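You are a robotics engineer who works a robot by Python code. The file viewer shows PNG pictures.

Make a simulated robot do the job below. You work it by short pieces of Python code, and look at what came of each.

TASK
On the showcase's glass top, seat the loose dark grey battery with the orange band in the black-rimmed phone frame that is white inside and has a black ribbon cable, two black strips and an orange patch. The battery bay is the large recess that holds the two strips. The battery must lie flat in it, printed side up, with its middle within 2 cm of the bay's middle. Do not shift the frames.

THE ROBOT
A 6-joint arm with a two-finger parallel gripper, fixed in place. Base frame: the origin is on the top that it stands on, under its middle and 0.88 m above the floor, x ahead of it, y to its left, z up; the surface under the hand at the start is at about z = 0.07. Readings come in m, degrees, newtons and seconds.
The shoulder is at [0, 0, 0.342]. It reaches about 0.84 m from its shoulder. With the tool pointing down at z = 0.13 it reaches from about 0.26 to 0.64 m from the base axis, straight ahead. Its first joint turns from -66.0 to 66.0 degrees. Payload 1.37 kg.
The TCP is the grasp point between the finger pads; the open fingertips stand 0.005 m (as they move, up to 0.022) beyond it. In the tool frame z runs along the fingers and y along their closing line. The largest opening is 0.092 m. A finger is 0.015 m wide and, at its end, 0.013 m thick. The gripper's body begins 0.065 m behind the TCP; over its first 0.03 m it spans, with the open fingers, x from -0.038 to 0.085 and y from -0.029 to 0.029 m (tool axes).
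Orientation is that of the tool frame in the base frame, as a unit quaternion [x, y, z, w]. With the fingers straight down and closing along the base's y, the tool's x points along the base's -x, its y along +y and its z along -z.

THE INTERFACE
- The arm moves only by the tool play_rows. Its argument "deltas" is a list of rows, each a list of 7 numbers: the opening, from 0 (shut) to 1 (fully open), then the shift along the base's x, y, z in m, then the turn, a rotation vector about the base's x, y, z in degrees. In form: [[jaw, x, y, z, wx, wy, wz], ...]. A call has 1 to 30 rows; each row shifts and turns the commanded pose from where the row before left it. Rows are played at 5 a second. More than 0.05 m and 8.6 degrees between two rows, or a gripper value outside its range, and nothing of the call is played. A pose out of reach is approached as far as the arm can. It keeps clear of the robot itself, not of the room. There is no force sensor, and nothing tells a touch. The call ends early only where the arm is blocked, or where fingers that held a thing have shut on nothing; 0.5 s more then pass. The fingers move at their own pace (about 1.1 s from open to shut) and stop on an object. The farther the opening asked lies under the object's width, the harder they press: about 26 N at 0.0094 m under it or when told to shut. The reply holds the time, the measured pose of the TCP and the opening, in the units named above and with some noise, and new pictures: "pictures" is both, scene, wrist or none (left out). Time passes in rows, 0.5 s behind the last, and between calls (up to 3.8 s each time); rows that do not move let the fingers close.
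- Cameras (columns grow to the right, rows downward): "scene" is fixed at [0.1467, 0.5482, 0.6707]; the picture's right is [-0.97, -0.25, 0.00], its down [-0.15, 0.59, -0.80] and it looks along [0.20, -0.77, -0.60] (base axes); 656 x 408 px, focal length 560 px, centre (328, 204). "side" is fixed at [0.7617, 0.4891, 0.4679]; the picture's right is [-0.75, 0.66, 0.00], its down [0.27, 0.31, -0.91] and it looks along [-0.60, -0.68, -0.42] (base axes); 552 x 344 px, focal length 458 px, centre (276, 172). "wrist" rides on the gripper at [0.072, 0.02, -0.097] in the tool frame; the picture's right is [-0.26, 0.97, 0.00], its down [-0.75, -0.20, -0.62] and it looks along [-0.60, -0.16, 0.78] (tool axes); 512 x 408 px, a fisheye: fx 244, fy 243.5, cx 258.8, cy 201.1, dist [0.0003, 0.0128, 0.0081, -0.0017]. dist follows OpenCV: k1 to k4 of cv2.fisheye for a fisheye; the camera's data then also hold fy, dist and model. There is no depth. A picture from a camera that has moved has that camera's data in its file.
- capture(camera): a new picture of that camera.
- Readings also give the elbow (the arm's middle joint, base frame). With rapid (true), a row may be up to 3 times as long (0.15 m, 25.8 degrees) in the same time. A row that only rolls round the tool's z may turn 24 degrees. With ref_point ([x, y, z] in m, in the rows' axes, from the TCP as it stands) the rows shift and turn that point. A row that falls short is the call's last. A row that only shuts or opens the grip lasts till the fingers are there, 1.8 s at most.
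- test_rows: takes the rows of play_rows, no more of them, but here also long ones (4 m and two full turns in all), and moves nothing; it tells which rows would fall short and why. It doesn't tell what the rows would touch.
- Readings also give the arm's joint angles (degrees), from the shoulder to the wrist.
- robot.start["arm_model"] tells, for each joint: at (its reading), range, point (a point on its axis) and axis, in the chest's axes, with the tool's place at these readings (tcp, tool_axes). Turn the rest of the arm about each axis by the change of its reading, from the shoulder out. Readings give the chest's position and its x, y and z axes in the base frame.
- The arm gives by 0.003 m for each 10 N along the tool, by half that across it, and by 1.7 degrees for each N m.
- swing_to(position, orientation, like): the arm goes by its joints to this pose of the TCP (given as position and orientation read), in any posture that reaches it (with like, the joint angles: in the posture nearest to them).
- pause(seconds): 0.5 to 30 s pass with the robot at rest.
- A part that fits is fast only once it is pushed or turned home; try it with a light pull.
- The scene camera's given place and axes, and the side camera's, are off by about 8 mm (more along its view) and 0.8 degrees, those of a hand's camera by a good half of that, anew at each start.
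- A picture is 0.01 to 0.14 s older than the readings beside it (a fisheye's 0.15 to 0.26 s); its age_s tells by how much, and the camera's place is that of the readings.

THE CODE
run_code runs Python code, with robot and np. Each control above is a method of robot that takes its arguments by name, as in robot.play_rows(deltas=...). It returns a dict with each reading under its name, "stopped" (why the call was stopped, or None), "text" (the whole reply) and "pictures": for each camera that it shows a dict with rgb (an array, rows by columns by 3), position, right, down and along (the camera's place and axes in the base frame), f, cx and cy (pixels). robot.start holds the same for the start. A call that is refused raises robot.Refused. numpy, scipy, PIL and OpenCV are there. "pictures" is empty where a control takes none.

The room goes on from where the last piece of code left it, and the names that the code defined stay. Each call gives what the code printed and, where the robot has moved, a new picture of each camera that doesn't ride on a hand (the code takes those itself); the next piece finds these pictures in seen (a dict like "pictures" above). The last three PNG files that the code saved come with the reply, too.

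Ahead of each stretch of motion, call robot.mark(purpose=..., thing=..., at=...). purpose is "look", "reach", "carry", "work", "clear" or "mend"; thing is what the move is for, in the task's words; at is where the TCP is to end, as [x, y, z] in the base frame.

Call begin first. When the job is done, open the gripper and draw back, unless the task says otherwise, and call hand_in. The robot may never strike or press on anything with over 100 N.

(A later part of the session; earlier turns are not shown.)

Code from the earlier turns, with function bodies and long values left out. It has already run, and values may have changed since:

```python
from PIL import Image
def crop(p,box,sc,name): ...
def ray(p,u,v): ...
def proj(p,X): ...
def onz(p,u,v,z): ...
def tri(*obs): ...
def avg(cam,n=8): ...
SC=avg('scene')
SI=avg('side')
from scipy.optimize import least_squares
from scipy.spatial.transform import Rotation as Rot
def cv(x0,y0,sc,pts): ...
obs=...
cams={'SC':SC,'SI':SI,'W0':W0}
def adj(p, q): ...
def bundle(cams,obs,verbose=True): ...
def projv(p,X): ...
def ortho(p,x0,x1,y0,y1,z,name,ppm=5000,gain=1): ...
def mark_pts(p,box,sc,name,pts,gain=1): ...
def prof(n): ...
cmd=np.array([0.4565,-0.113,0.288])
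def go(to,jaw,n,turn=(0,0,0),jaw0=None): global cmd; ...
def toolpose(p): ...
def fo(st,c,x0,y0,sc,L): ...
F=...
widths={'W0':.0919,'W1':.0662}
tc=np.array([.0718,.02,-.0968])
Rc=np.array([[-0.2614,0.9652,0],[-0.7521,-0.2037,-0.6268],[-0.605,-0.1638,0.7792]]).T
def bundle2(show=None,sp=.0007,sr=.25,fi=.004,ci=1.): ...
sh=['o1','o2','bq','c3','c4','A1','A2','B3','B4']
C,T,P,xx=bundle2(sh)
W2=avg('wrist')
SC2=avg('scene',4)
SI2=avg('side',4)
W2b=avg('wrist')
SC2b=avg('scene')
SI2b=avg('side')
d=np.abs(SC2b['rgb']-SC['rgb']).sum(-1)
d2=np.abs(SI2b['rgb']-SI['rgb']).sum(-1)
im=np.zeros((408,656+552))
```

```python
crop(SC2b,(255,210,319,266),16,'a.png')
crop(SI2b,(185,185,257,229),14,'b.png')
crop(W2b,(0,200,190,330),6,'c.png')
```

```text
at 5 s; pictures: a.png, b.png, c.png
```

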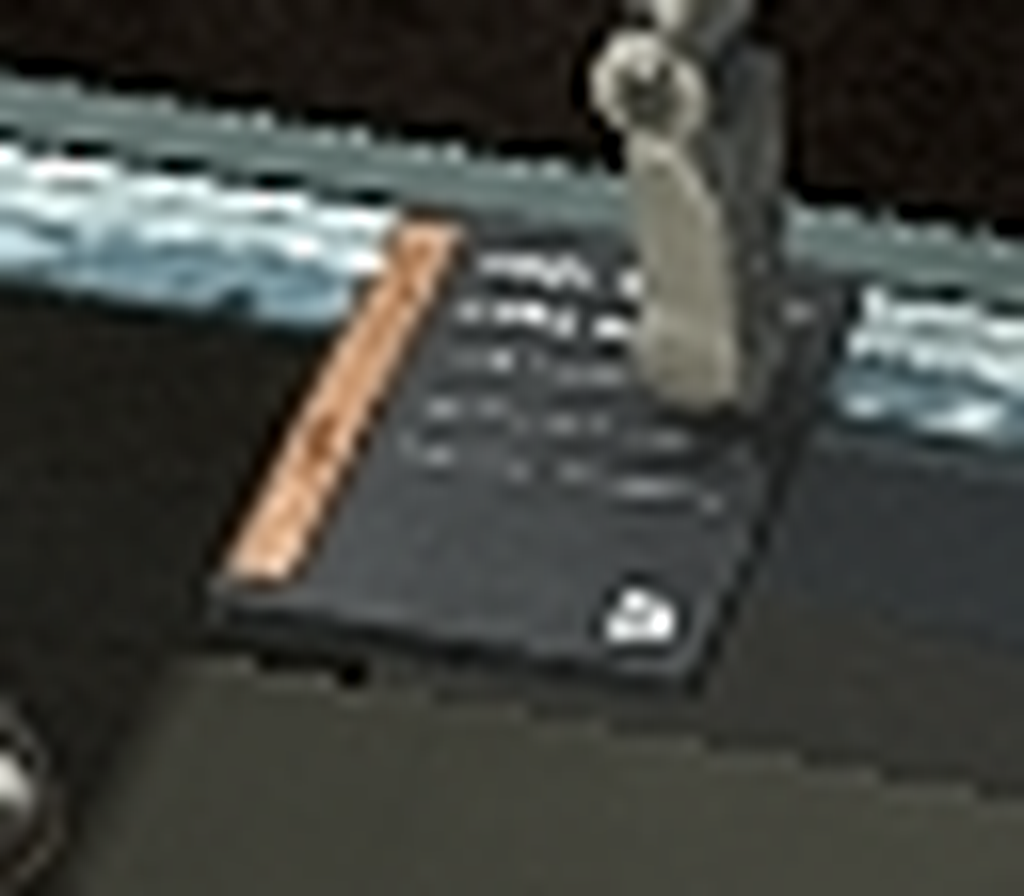

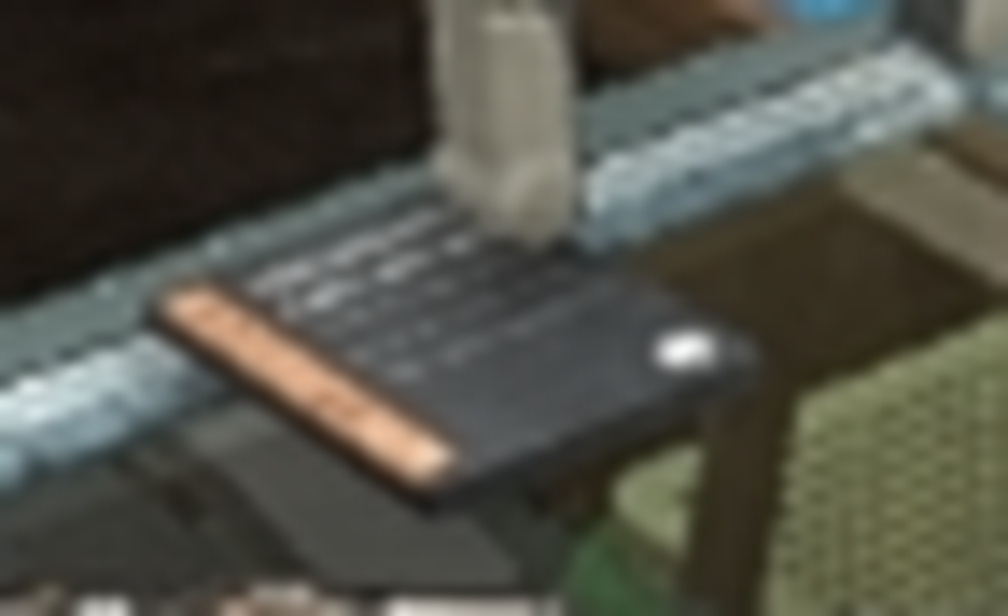

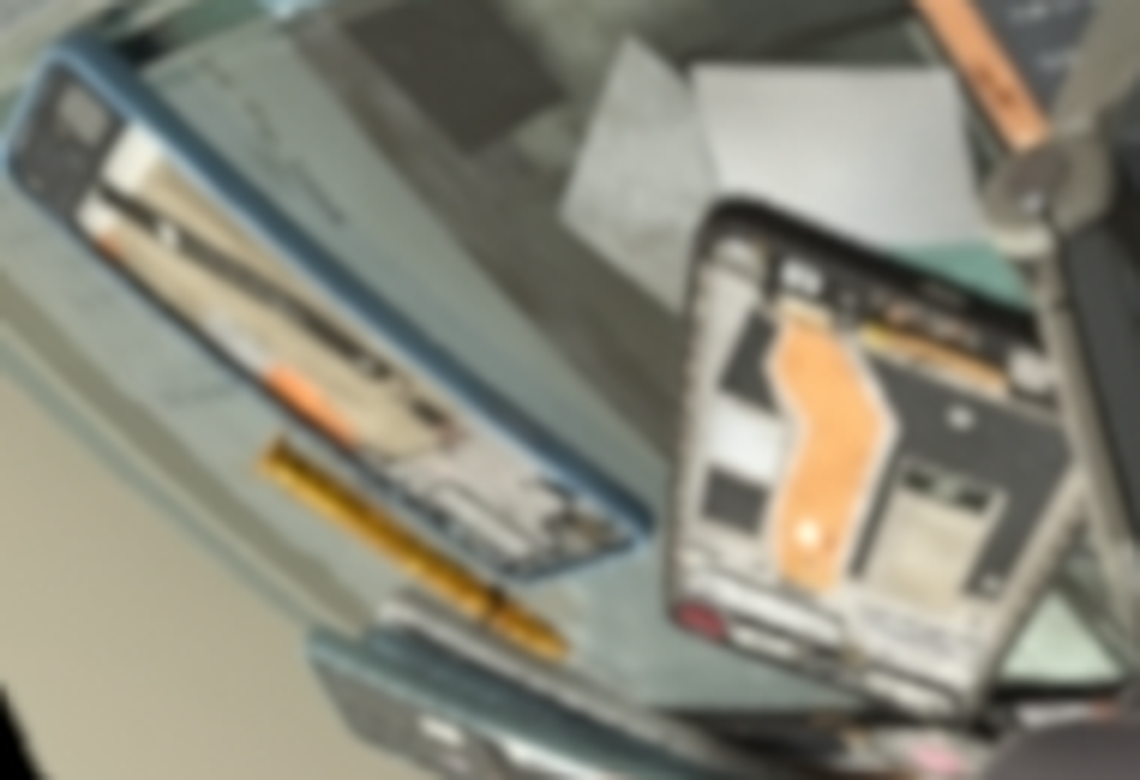

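```python
cams['W2']=W2b;widths['W2']=.0588
obs['SC'].update(cv(255,210,16,dict(no1=(436,222),no2=(255,582),nbq=(641,618),nc3=(700,675),nc4=(208,588))))
obs['SI'].update(cv(185,185,14,dict(no1=(180,294),no2=(440,472),nbq=(685,349),nc3=(758,352),nc4=(430,495))))
obs['W2']=cv(115,125,7,dict(no1=(183,338),nbq=(767,676)))
obs['W2'].update(cv(0,200,6,dict(wl=(808,534),blk=(735,503),red=(701,617),wd=(961,415),bw=(167,236),bg=(81,116),bk=(559,492),bc=(428,412))))
F+=fo('W2','W2',150,110,5,[('tip',1,1,802,236),('tip',-1,1,805,322),('tip',1,-1,275,352),('tip',-1,-1,322,452),('pin',1,1,982,414),('pin',1,-1,112,598)])
F+=fo('W2','SC',275,180,11,[('pin',-1,-1,225,392),('pin',-1,1,765,480),('tip',-1,-1,293,612),('tip',-1,1,705,686)])
F+=fo('W2','SI',195,140,11,[('pin',-1,-1,295,460),('pin',-1,1,680,326),('tip',-1,1,648,548),('tip',1,1,592,520),('tip',-1,-1,348,682)])
C,T,P,xx=bundle2(sh+['no1','no2','nbq','nc3','nc4'])
ortho(C['W2'],.34,.43,-.15,-.06,P['nbq'][2],'a.png',10000,1.3)
```

```text
cost 61.54587271725098 359 [[-0.0057  0.0008  0.0026 -0.0043 -0.0043 -0.0016]
 [ 0.001   0.0036 -0.0042 -0.0069 -0.0111  0.0012]
 [ 0.0003 -0.0005 -0.0028  0.0006 -0.0027  0.0061]
 [-0.0004 -0.      0.     -0.0007  0.0006  0.0054]
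 [ 0.0013 -0.0003  0.0004 -0.0005 -0.0015 -0.0153]
 [-0.0008  0.0002 -0.0003  0.002   0.0007  0.0024]
 [-0.0002 -0.0004 -0.001   0.0141  0.0058  0.    ]]
finger [0.007  0.0014 0.0091 0.0103 0.0405 0.005  0.0158 0.0186] [0.0002 0.0003 0.0004 0.0003 0.0005 0.0002 0.0005 0.0005]
A1 [0.4594 0.0686 0.0727] [0.001  0.0011 0.0011]
A2 [0.415  0.0674 0.0731] [0.0009 0.0011 0.0011]
B3 [0.4144 0.1266 0.0721] [0.0011 0.0013 0.0011]
B4 [0.4585 0.1282 0.0725] [0.0011 0.0013 0.0011]
o1 [ 0.357  -0.1412  0.0728] [0.0007 0.0006 0.001 ]
o2 [ 0.3573 -0.084   0.0728] [0.0007 0.0006 0.0009]
bq [ 0.3182 -0.0876  0.0728] [0.0008 0.0007 0.0009]
c3 [ 0.3116 -0.0813  0.0724] [0.0008 0.0007 0.0009]
c4 [ 0.3609 -0.0814  0.0725] [0.0007 0.0006 0.0009]
no1 [ 0.4088 -0.1327  0.073 ] [0.0007 0.0006 0.0009]
no2 [ 0.4085 -0.075   0.0726] [0.0008 0.0012 0.0012]
nbq [ 0.3695 -0.0794  0.0728] [0.0007 0.0007 0.0009]
nc3 [ 0.362  -0.0739  0.0719] [0.0008 0.0012 0.0012]
nc4 [ 0.4123 -0.0719  0.0729] [0.0008 0.0012 0.0012]
W0 [ 0.4572 -0.114   0.2879] [ 0.3096  0.0369 -0.0563]
W1 [ 0.3385 -0.1136  0.1509] [88.995  -0.4596 -0.084 ]
W2 [ 0.3354 -0.1125  0.0977] [90.8982 -0.0931  0.0003]
at 5 s; pictures: a.png
```

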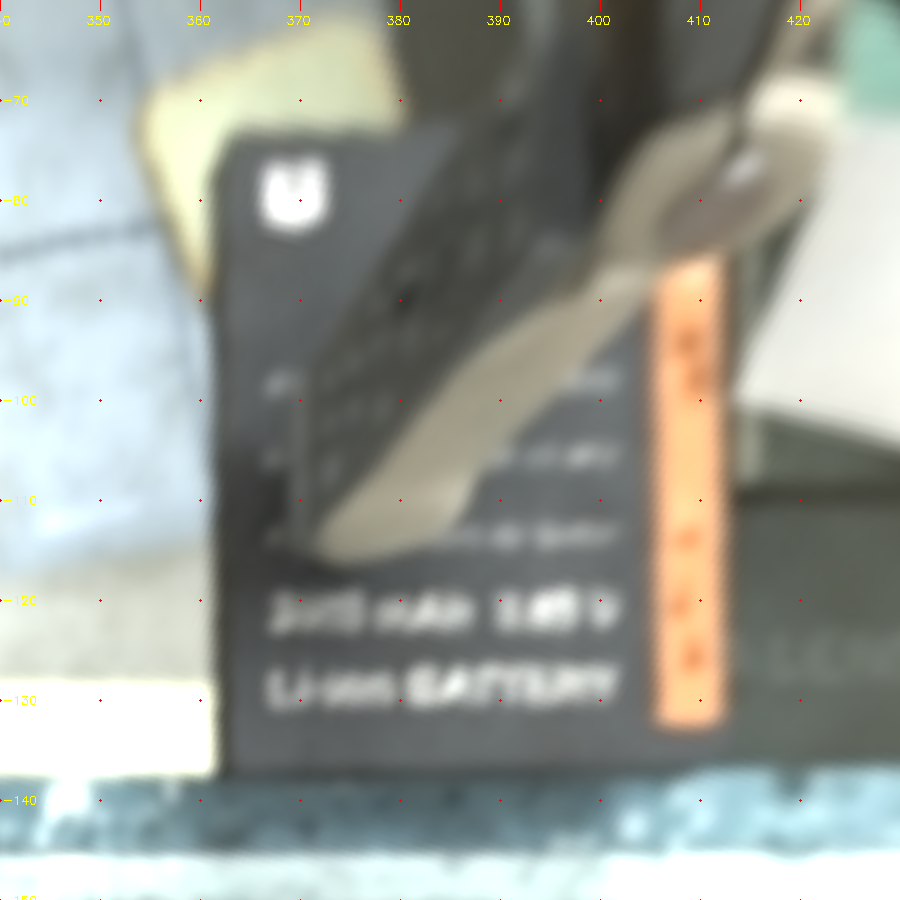

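```python
robot.mark(purpose='reach',thing='dark grey battery with the orange band',at=[0.3875,-0.103,0.089])
r=go([0.3875,-0.103,0.097],0.64,6,(0,0,-0.3))
W3=avg('wrist');SC3=avg('scene');SI3=avg('side')
print(toolpose(W3))
mark_pts(W3,(150,100,390,260),5,'a.png',[],1.3)
crop(SC3,(240,180,330,270),11,'b.png')
crop(SI3,(175,145,265,230),11,'c.png')
```

```text
time: 6.3
position: [0.3881, -0.104, 0.0978]
orientation: [0.709, -0.706, 0.0, -0.001]
width: 0.0588
joint angles: [15.0, 49.4, 0.0, 114.0, 0.1, 16.5, -105.5]
elbow: [0.2832, -0.074, 0.5534]
joints allow a turn about the tool's z of: [280.0, -60.0]
chest position: [0.001, -0.0001, 0.3425]
chest axes: [[1.0, 0.0, 0.0], [0.0, 1.0, 0.0], [0.0, 0.0, 1.0]]
stopped None
(array([ 0.3884, -0.1041,  0.0985]), array([[ 0.0066, -0.9999,  0.0006],
       [-1.    , -0.0066, -0.0023],
       [ 0.0024, -0.0006, -1.    ]]))
at 6 s; pictures: scene, side, a.png, b.png, c.png
```

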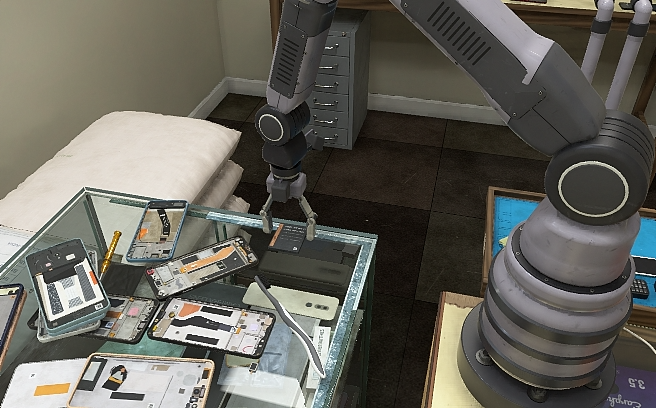

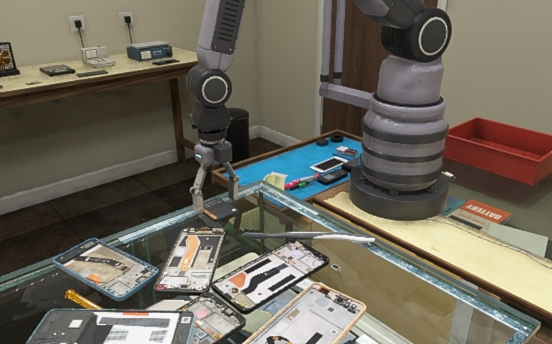

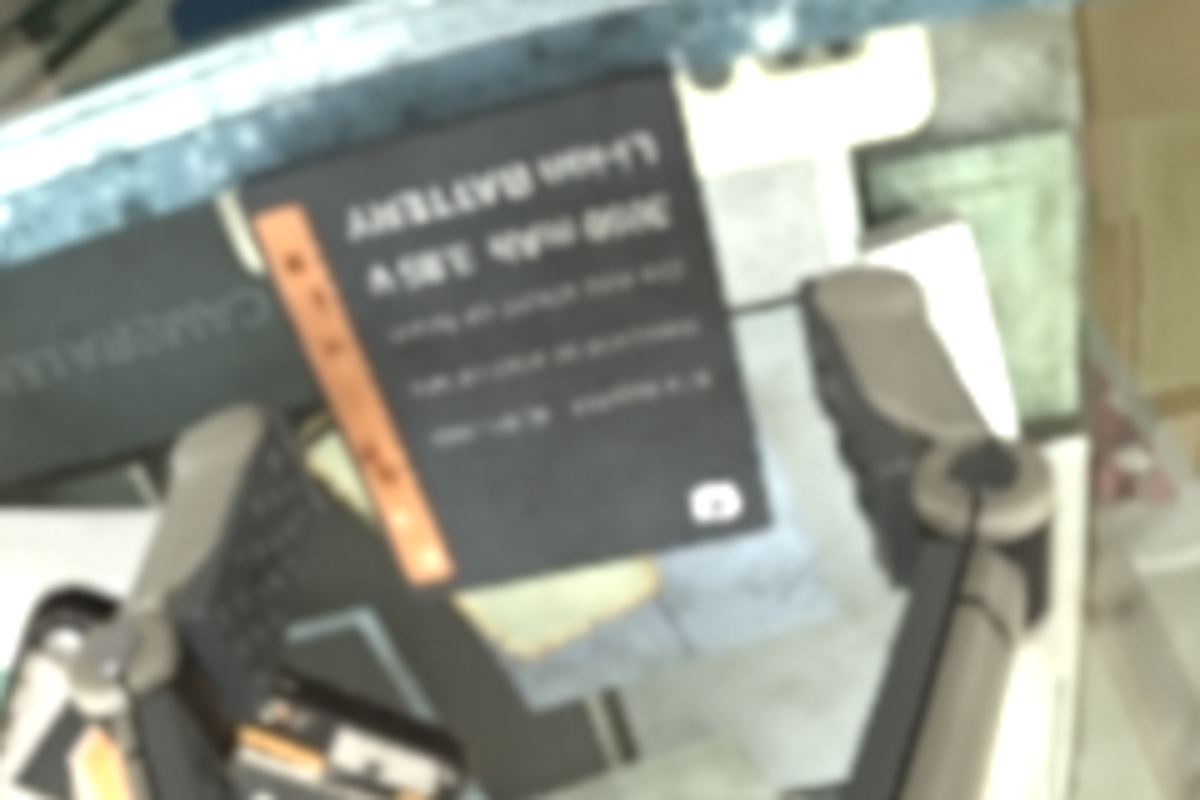

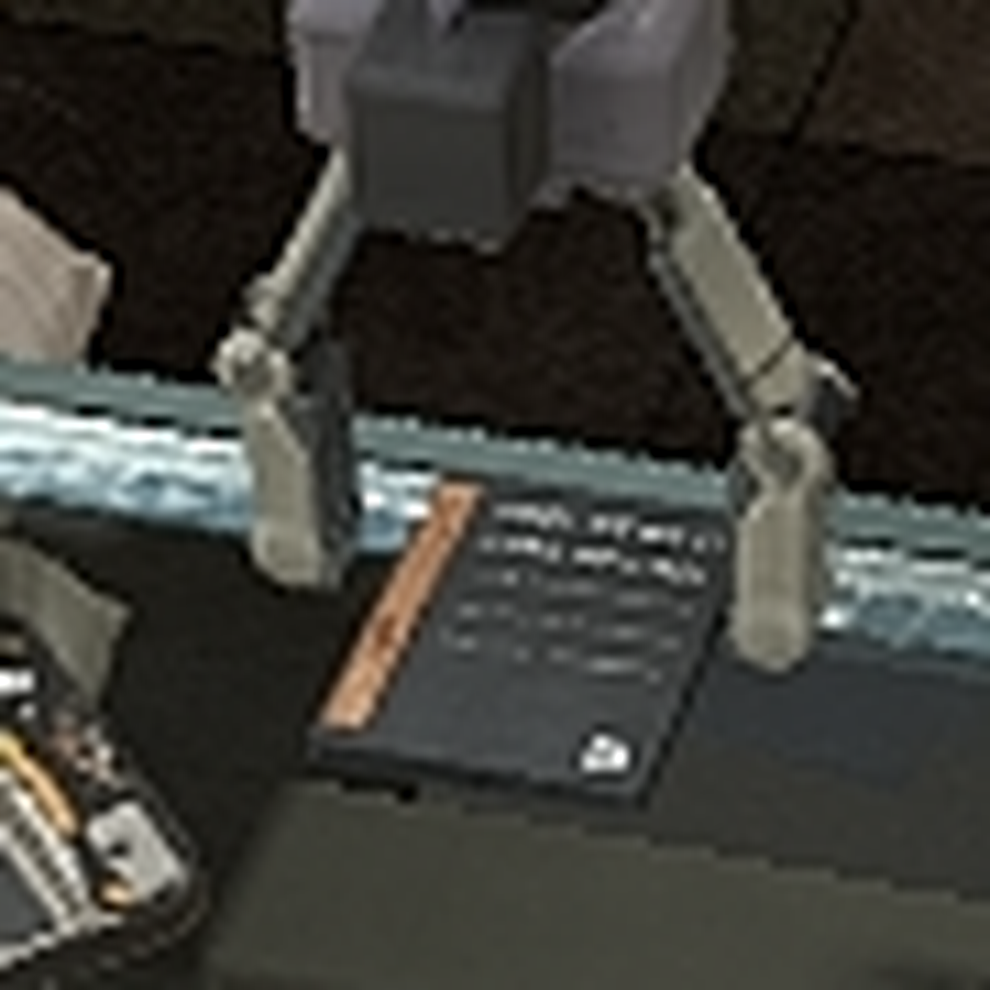

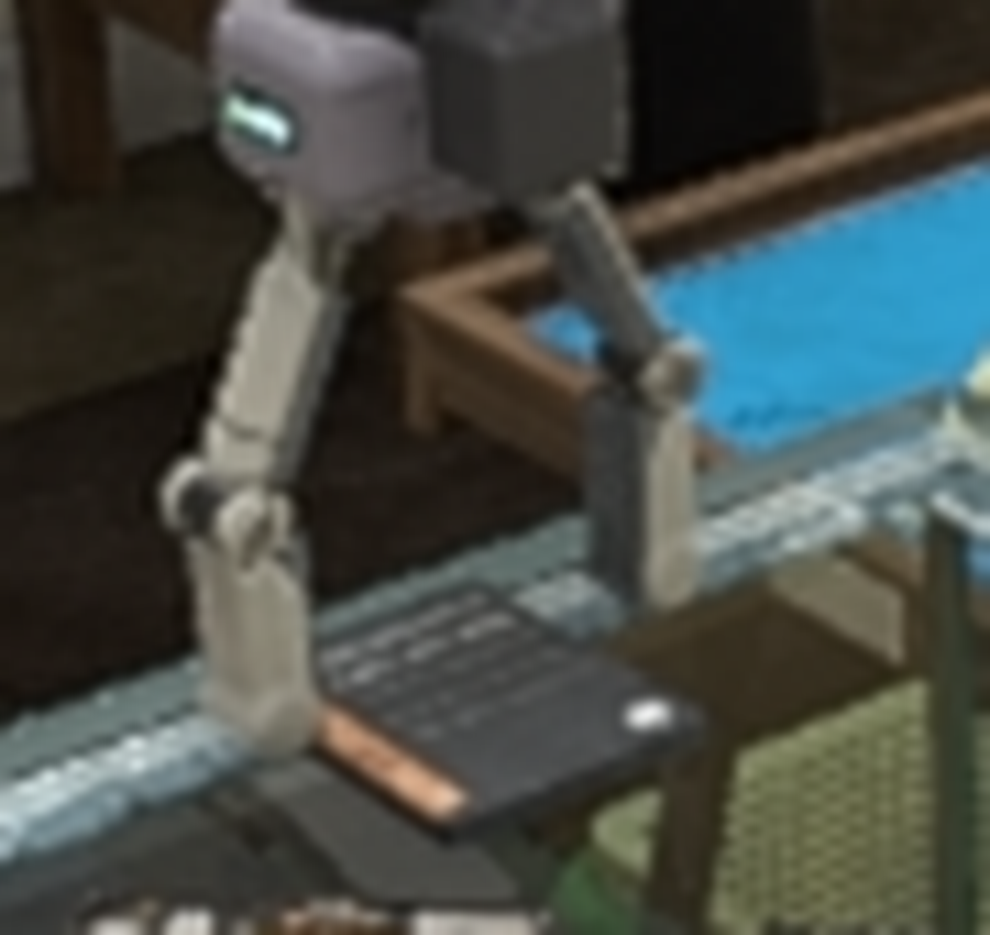

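```python
cams['W3']=W3;widths['W3']=.0588
obs['W3']=cv(150,100,5,dict(no1=(277,209),no2=(433,583),nbq=(716,502),nc3=(773,525),nc4=(408,603)))
F+=fo('W3','W3',150,100,5,[('tip',1,1,802,286),('tip',-1,1,805,372),('tip',1,-1,275,402),('tip',-1,-1,322,502),('pin',1,1,982,464),('pin',1,-1,112,648)])
F+=fo('W3','SC',240,180,11,[('pin',-1,-1,254,368),('pin',-1,1,785,458),('tip',-1,-1,328,590),('tip',-1,1,733,662)])
F+=fo('W3','SI',175,145,11,[('pin',-1,-1,255,522),('pin',-1,1,676,376),('tip',-1,1,645,612),('tip',1,1,588,578),('tip',-1,-1,320,745)])
C,T,P,xx=bundle2(sh+['no1','no2','nbq','nc3','nc4'])
ortho(C['W3'],.34,.43,-.15,-.06,P['nbq'][2],'a.png',10000,1.5)
mark_pts(SC3,(260,235,310,262),20,'b.png',[[x,-.0727,z] for x in(.3628,.4128) for z in (P['nbq'][2],P['nbq'][2]-.004)],2.5)
mark_pts(SI3,(195,203,245,228),20,'c.png',[[x,-.0727,z] for x in(.3628,.4128) for z in (P['nbq'][2],P['nbq'][2]-.004)],2.5)
```

```text
cost 89.7873079247332 405 [[-0.0062  0.001   0.0034 -0.004  -0.0047 -0.    ]
 [ 0.0004  0.0029 -0.0038 -0.0079 -0.0109  0.0023]
 [ 0.0002 -0.0005 -0.0026  0.0009 -0.0019  0.006 ]
 [-0.0001 -0.      0.0002 -0.0011 -0.0006  0.0038]
 [ 0.0021  0.      0.0006  0.     -0.0039 -0.0171]
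 [-0.      0.0005  0.0002  0.0023 -0.0013  0.0008]
 [-0.0021 -0.0005 -0.0011 -0.      0.0028  0.0047]
 [ 0.0001 -0.0004 -0.0014  0.0121  0.0052 -0.    ]]
finger [0.007  0.0013 0.0089 0.0103 0.0403 0.005  0.0158 0.0187 0.0185] [0.0002 0.0002 0.0004 0.0003 0.0005 0.0002 0.0005 0.0005 0.0005]
A1 [0.4602 0.0687 0.0734] [0.0009 0.001  0.001 ]
A2 [0.4158 0.0675 0.0736] [0.0009 0.001  0.001 ]
B3 [0.4152 0.1266 0.0727] [0.001  0.0012 0.0011]
B4 [0.4593 0.1282 0.0731] [0.001  0.0012 0.0011]
o1 [ 0.3577 -0.1407  0.0732] [0.0007 0.0006 0.0009]
o2 [ 0.3581 -0.0837  0.0733] [0.0006 0.0006 0.0008]
bq [ 0.319  -0.0872  0.0732] [0.0007 0.0006 0.0009]
c3 [ 0.3125 -0.081   0.0728] [0.0007 0.0007 0.0009]
c4 [ 0.3617 -0.0811  0.073 ] [0.0006 0.0006 0.0008]
no1 [ 0.4095 -0.1324  0.0734] [0.0006 0.0005 0.0008]
no2 [ 0.4098 -0.0748  0.0732] [0.0007 0.0007 0.0008]
nbq [ 0.3702 -0.0789  0.0733] [0.0006 0.0006 0.0008]
nc3 [ 0.3634 -0.0727  0.073 ] [0.0007 0.0007 0.0008]
nc4 [ 0.4142 -0.0722  0.0733] [0.0007 0.0007 0.0008]
W0 [ 0.4575 -0.1141  0.2881] [ 0.2211 -0.0329 -0.074 ]
W1 [ 0.3393 -0.1133  0.1512] [88.8958 -0.5996 -0.0575]
W2 [ 0.3362 -0.1123  0.0982] [90.8085 -0.203   0.0207]
W3 [ 0.3863 -0.1046  0.0975] [90.6471  0.1254 -0.1366]
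at 6 s; pictures: a.png, b.png, c.png
```

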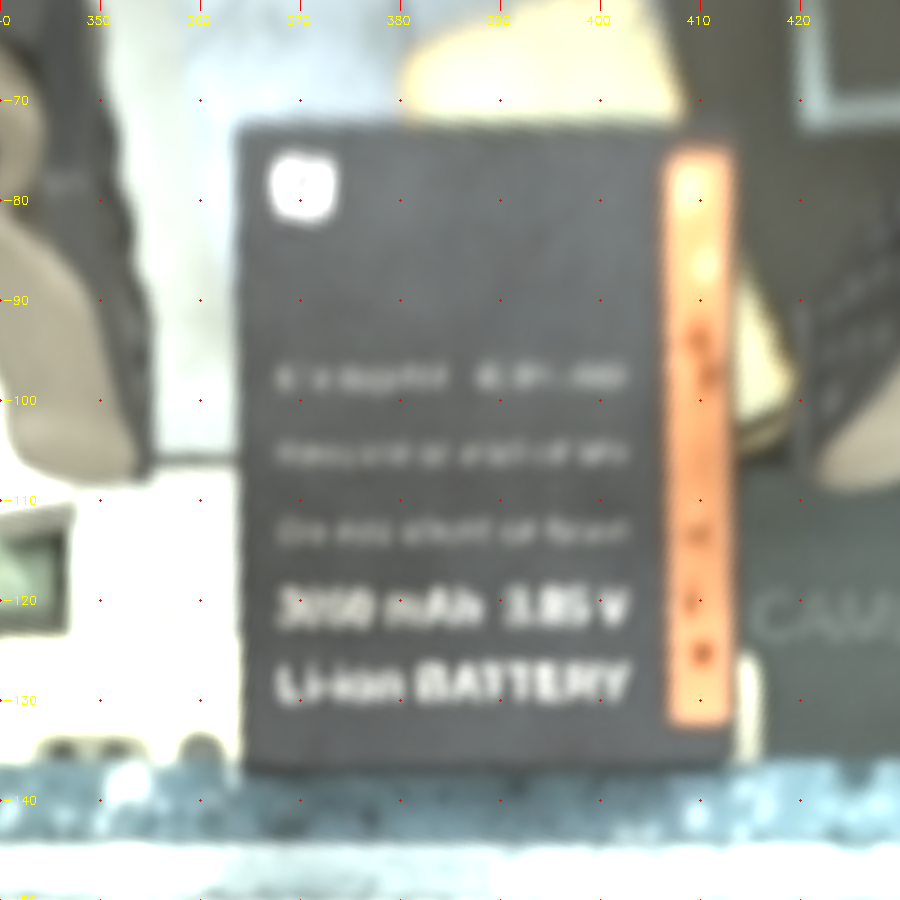

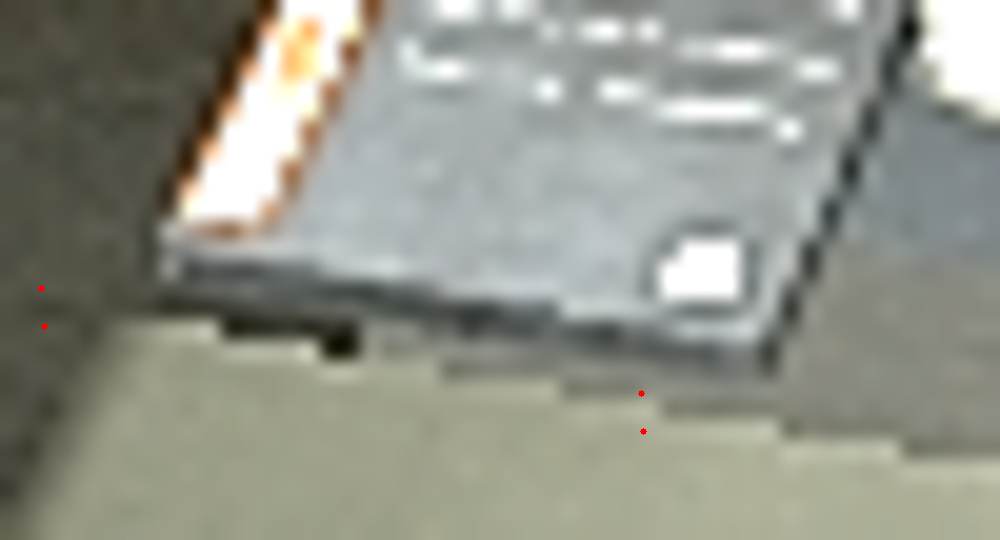

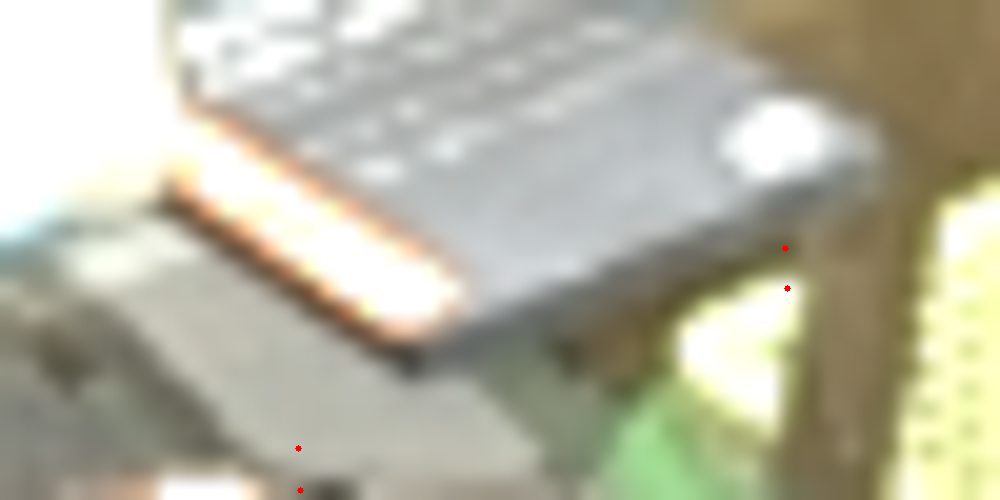

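```python
robot.mark(purpose='reach',thing='dark grey battery with the orange band',at=[0.3895,-0.1025,0.0893])
d=np.array([.002,.0008,-.0077])
rows=[[.64,*map(float,d*k),0,0,-.2*k] for k in(.35,.4,.25)]+[[.64,0,0,0,0,0,0],[.43,0,0,0,0,0,0]]
r=robot.play_rows(deltas=rows);cmd=cmd+d;print(r['text'],r['stopped'])
W4=avg('wrist');SC4=avg('scene');SI4=avg('side')
print(toolpose(W4))
mark_pts(W4,(150,100,390,260),5,'a.png',[],1.3)
crop(SC4,(240,180,330,270),11,'b.png')
crop(SI4,(175,145,265,230),11,'c.png')
```

```text
time: 7.9
position: [0.3912, -0.1026, 0.09]
orientation: [0.709, -0.706, 0.001, -0.002]
width: 0.0504
joint angles: [14.8, 50.6, 0.0, 113.4, 0.2, 15.9, -105.3]
elbow: [0.2869, -0.0767, 0.5472]
joints allow a turn about the tool's z of: [280.0, -70.0]
chest position: [0.001, -0.0001, 0.3425]
chest axes: [[1.0, 0.0, 0.0], [0.0, 1.0, 0.0], [0.0, 0.0, 1.0]] None
(array([ 0.3921, -0.1028,  0.0893]), array([[ 0.0069, -0.9999,  0.0027],
       [-0.9999, -0.007 , -0.0024],
       [ 0.0024, -0.0027, -1.    ]]))
at 8 s; pictures: scene, side, a.png, b.png, c.png
```

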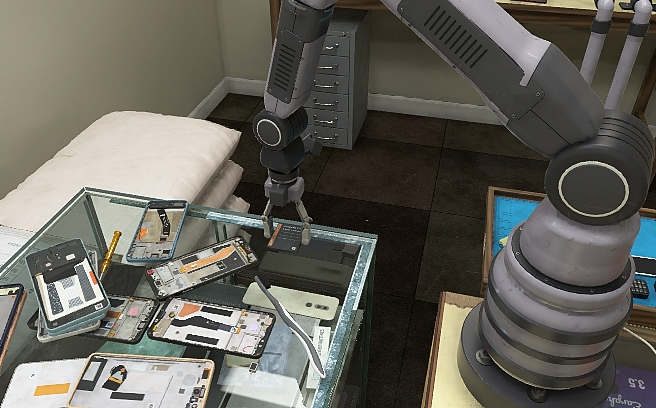

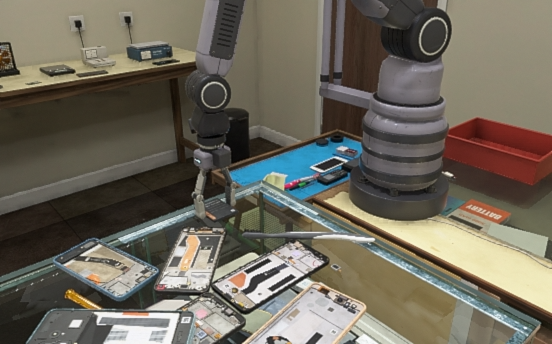

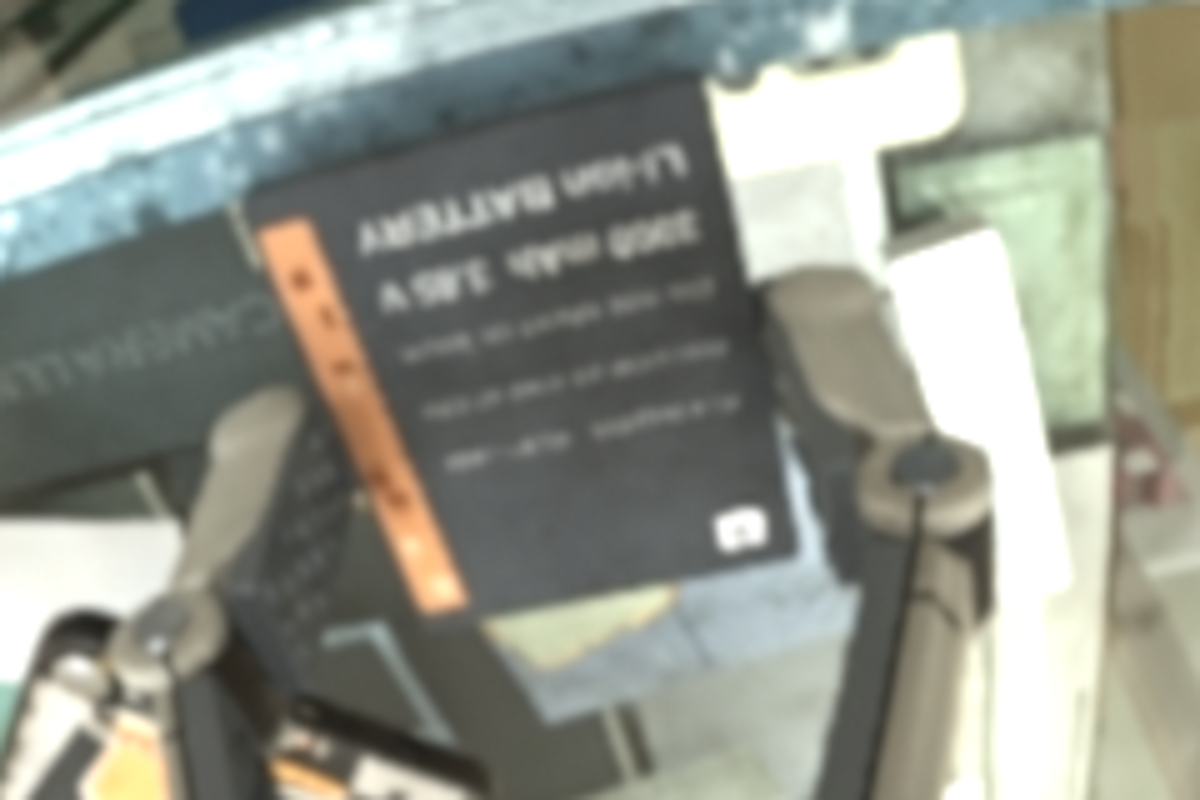

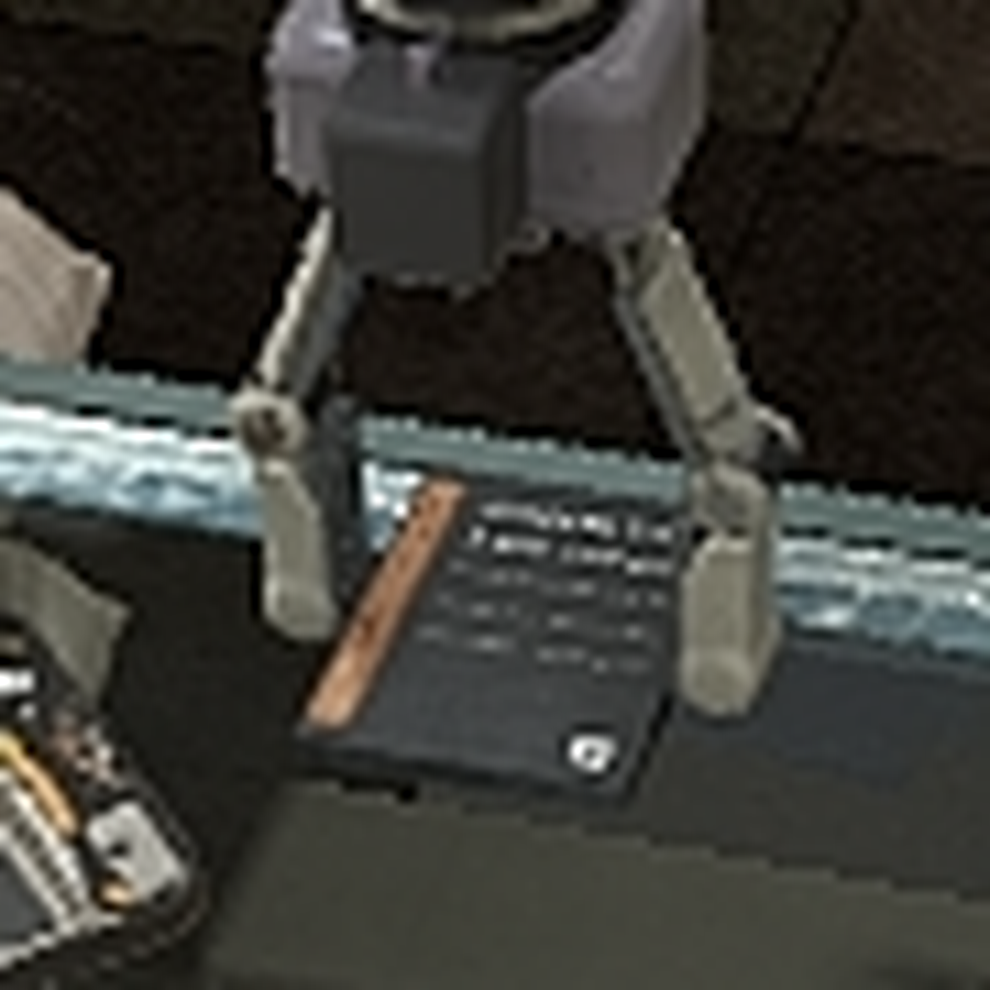

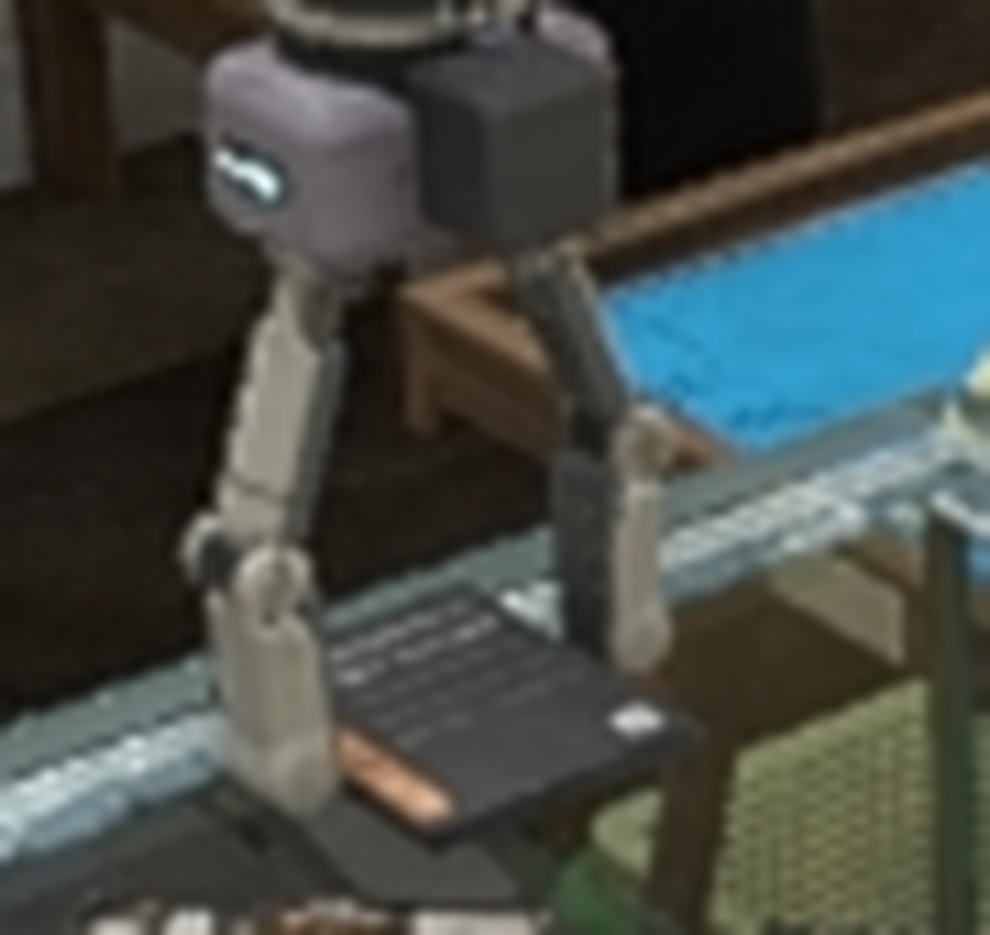

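```python
robot.mark(purpose='carry',thing='dark grey battery with the orange band',at=[0.446,0.099,0.094])
r=go(cmd+[0.001,0.004,.045],0.43,6)
W5=avg('wrist')
mark_pts(W5,(150,100,390,260),5,'a.png',[],1.3)
crop(avg('side',4),(175,120,265,230),8,'b.png')
```

```text
time: 9.5
position: [0.3919, -0.099, 0.1348]
orientation: [0.709, -0.706, 0.001, -0.002]
width: 0.0504
joint angles: [14.1, 43.9, 0.0, 114.4, 0.1, 21.5, -104.6]
elbow: [0.262, -0.0664, 0.579]
joints allow a turn about the tool's z of: [270.0, -70.0]
chest position: [0.001, -0.0001, 0.3425]
chest axes: [[1.0, 0.0, 0.0], [0.0, 1.0, 0.0], [0.0, 0.0, 1.0]]
stopped None
at 10 s; pictures: scene, side, a.png, b.png
```

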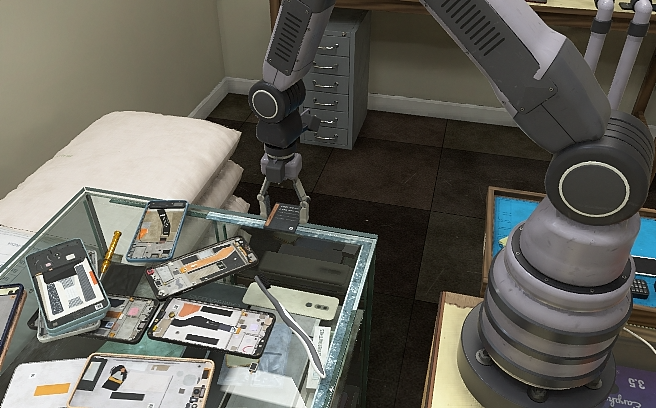

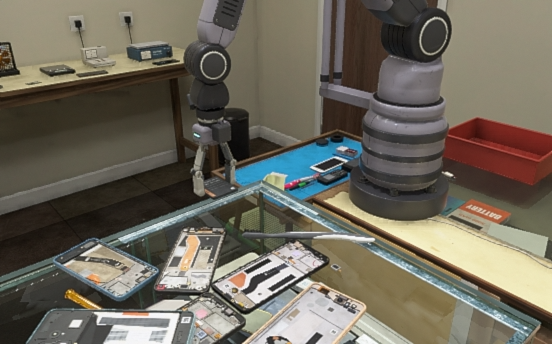

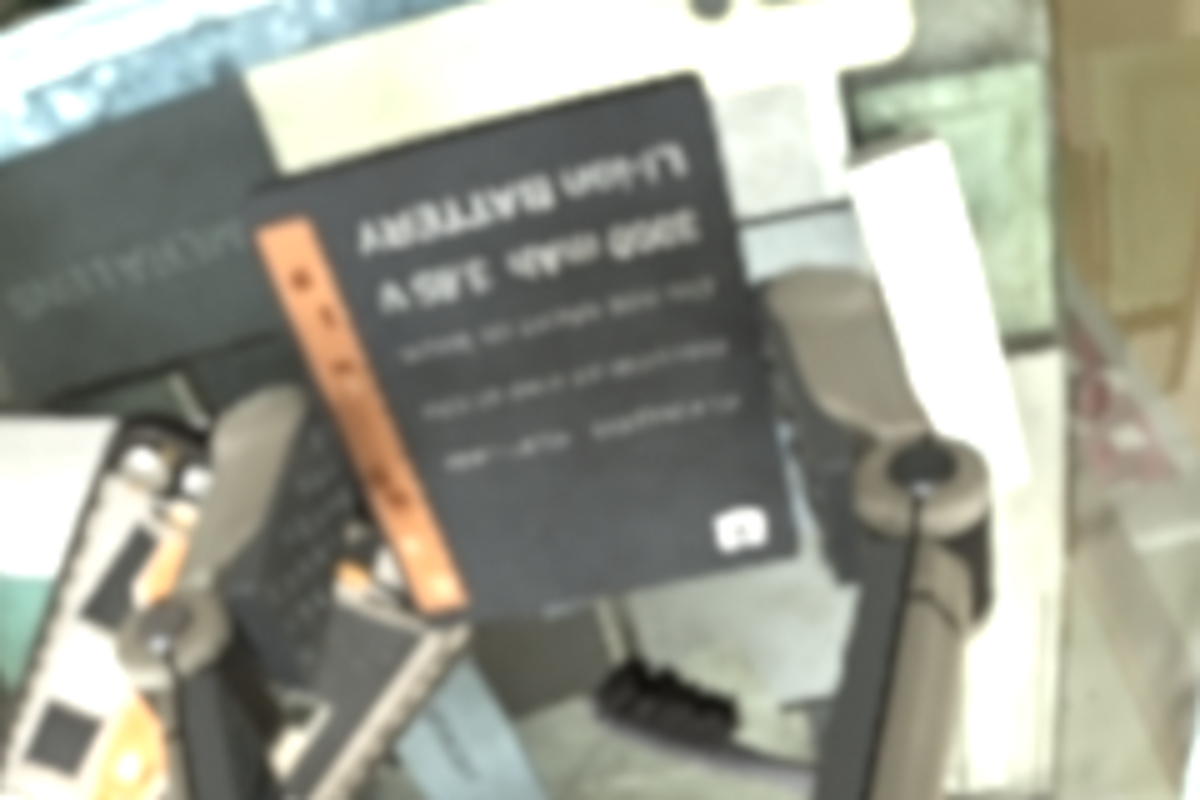

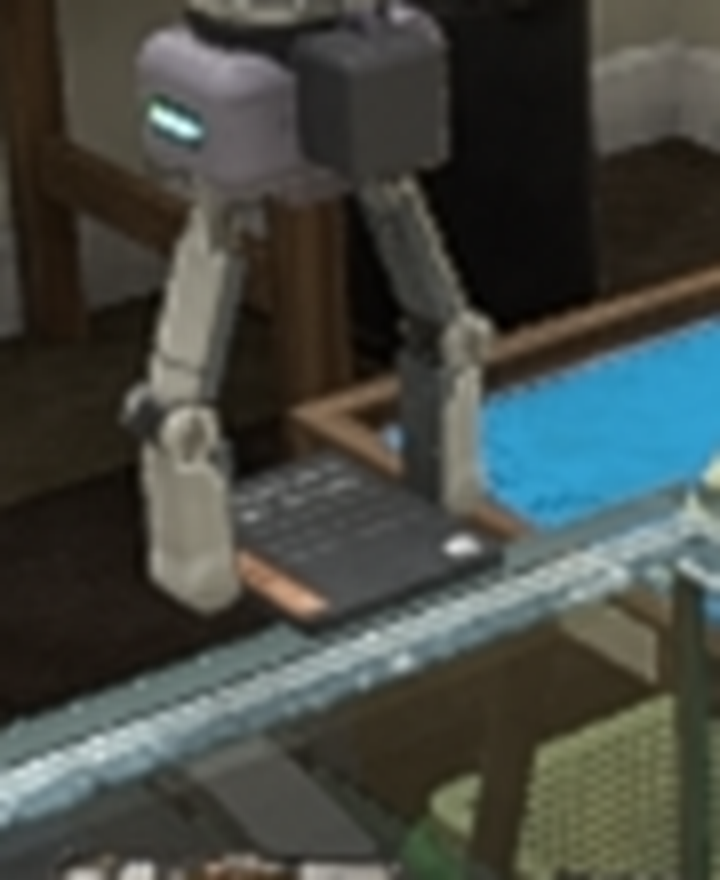

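```python
robot.mark(purpose='carry',thing='dark grey battery with the orange band',at=[0.4456,0.0997,0.0935])
to=np.array([.4456,.0997,.1055]);d=to-cmd
a=np.r_[prof(12),0,0];b=np.r_[np.zeros(8),prof(6)]
rows=[[.43,float(d[0]*i),float(d[1]*i),float(d[2]*j),0,0,float(1.2*i)] for i,j in zip(a,b)]
r=robot.play_rows(deltas=rows);cmd=to;print(r['text'],r['stopped'])
W6=avg('wrist');SC6=avg('scene');SI6=avg('side')
print(toolpose(W6))
mark_pts(W6,(110,80,410,280),4,'a.png',[],1.1)
crop(SC6,(140,265,284,365),8,'b.png')
crop(SI6,(204,212,336,320),8,'c.png')
```

```text
time: 12.7
position: [0.448, 0.099, 0.1049]
orientation: [0.716, -0.698, -0.002, -0.001]
width: 0.0504
joint angles: [-12.4, 52.4, 0.0, 100.7, 0.7, 26.9, -79.6]
elbow: [0.2953, 0.0653, 0.5385]
joints allow a turn about the tool's z of: [250.0, -90.0]
chest position: [0.001, -0.0001, 0.3425]
chest axes: [[1.0, 0.0, 0.0], [0.0, 1.0, 0.0], [0.0, 0.0, 1.0]] None
(array([0.4481, 0.0987, 0.1052]), array([[ 0.0233, -0.9997, -0.0013],
       [-0.9997, -0.0232,  0.0033],
       [-0.0034,  0.0011, -1.    ]]))
at 13 s; pictures: scene, side, a.png, b.png, c.png
```

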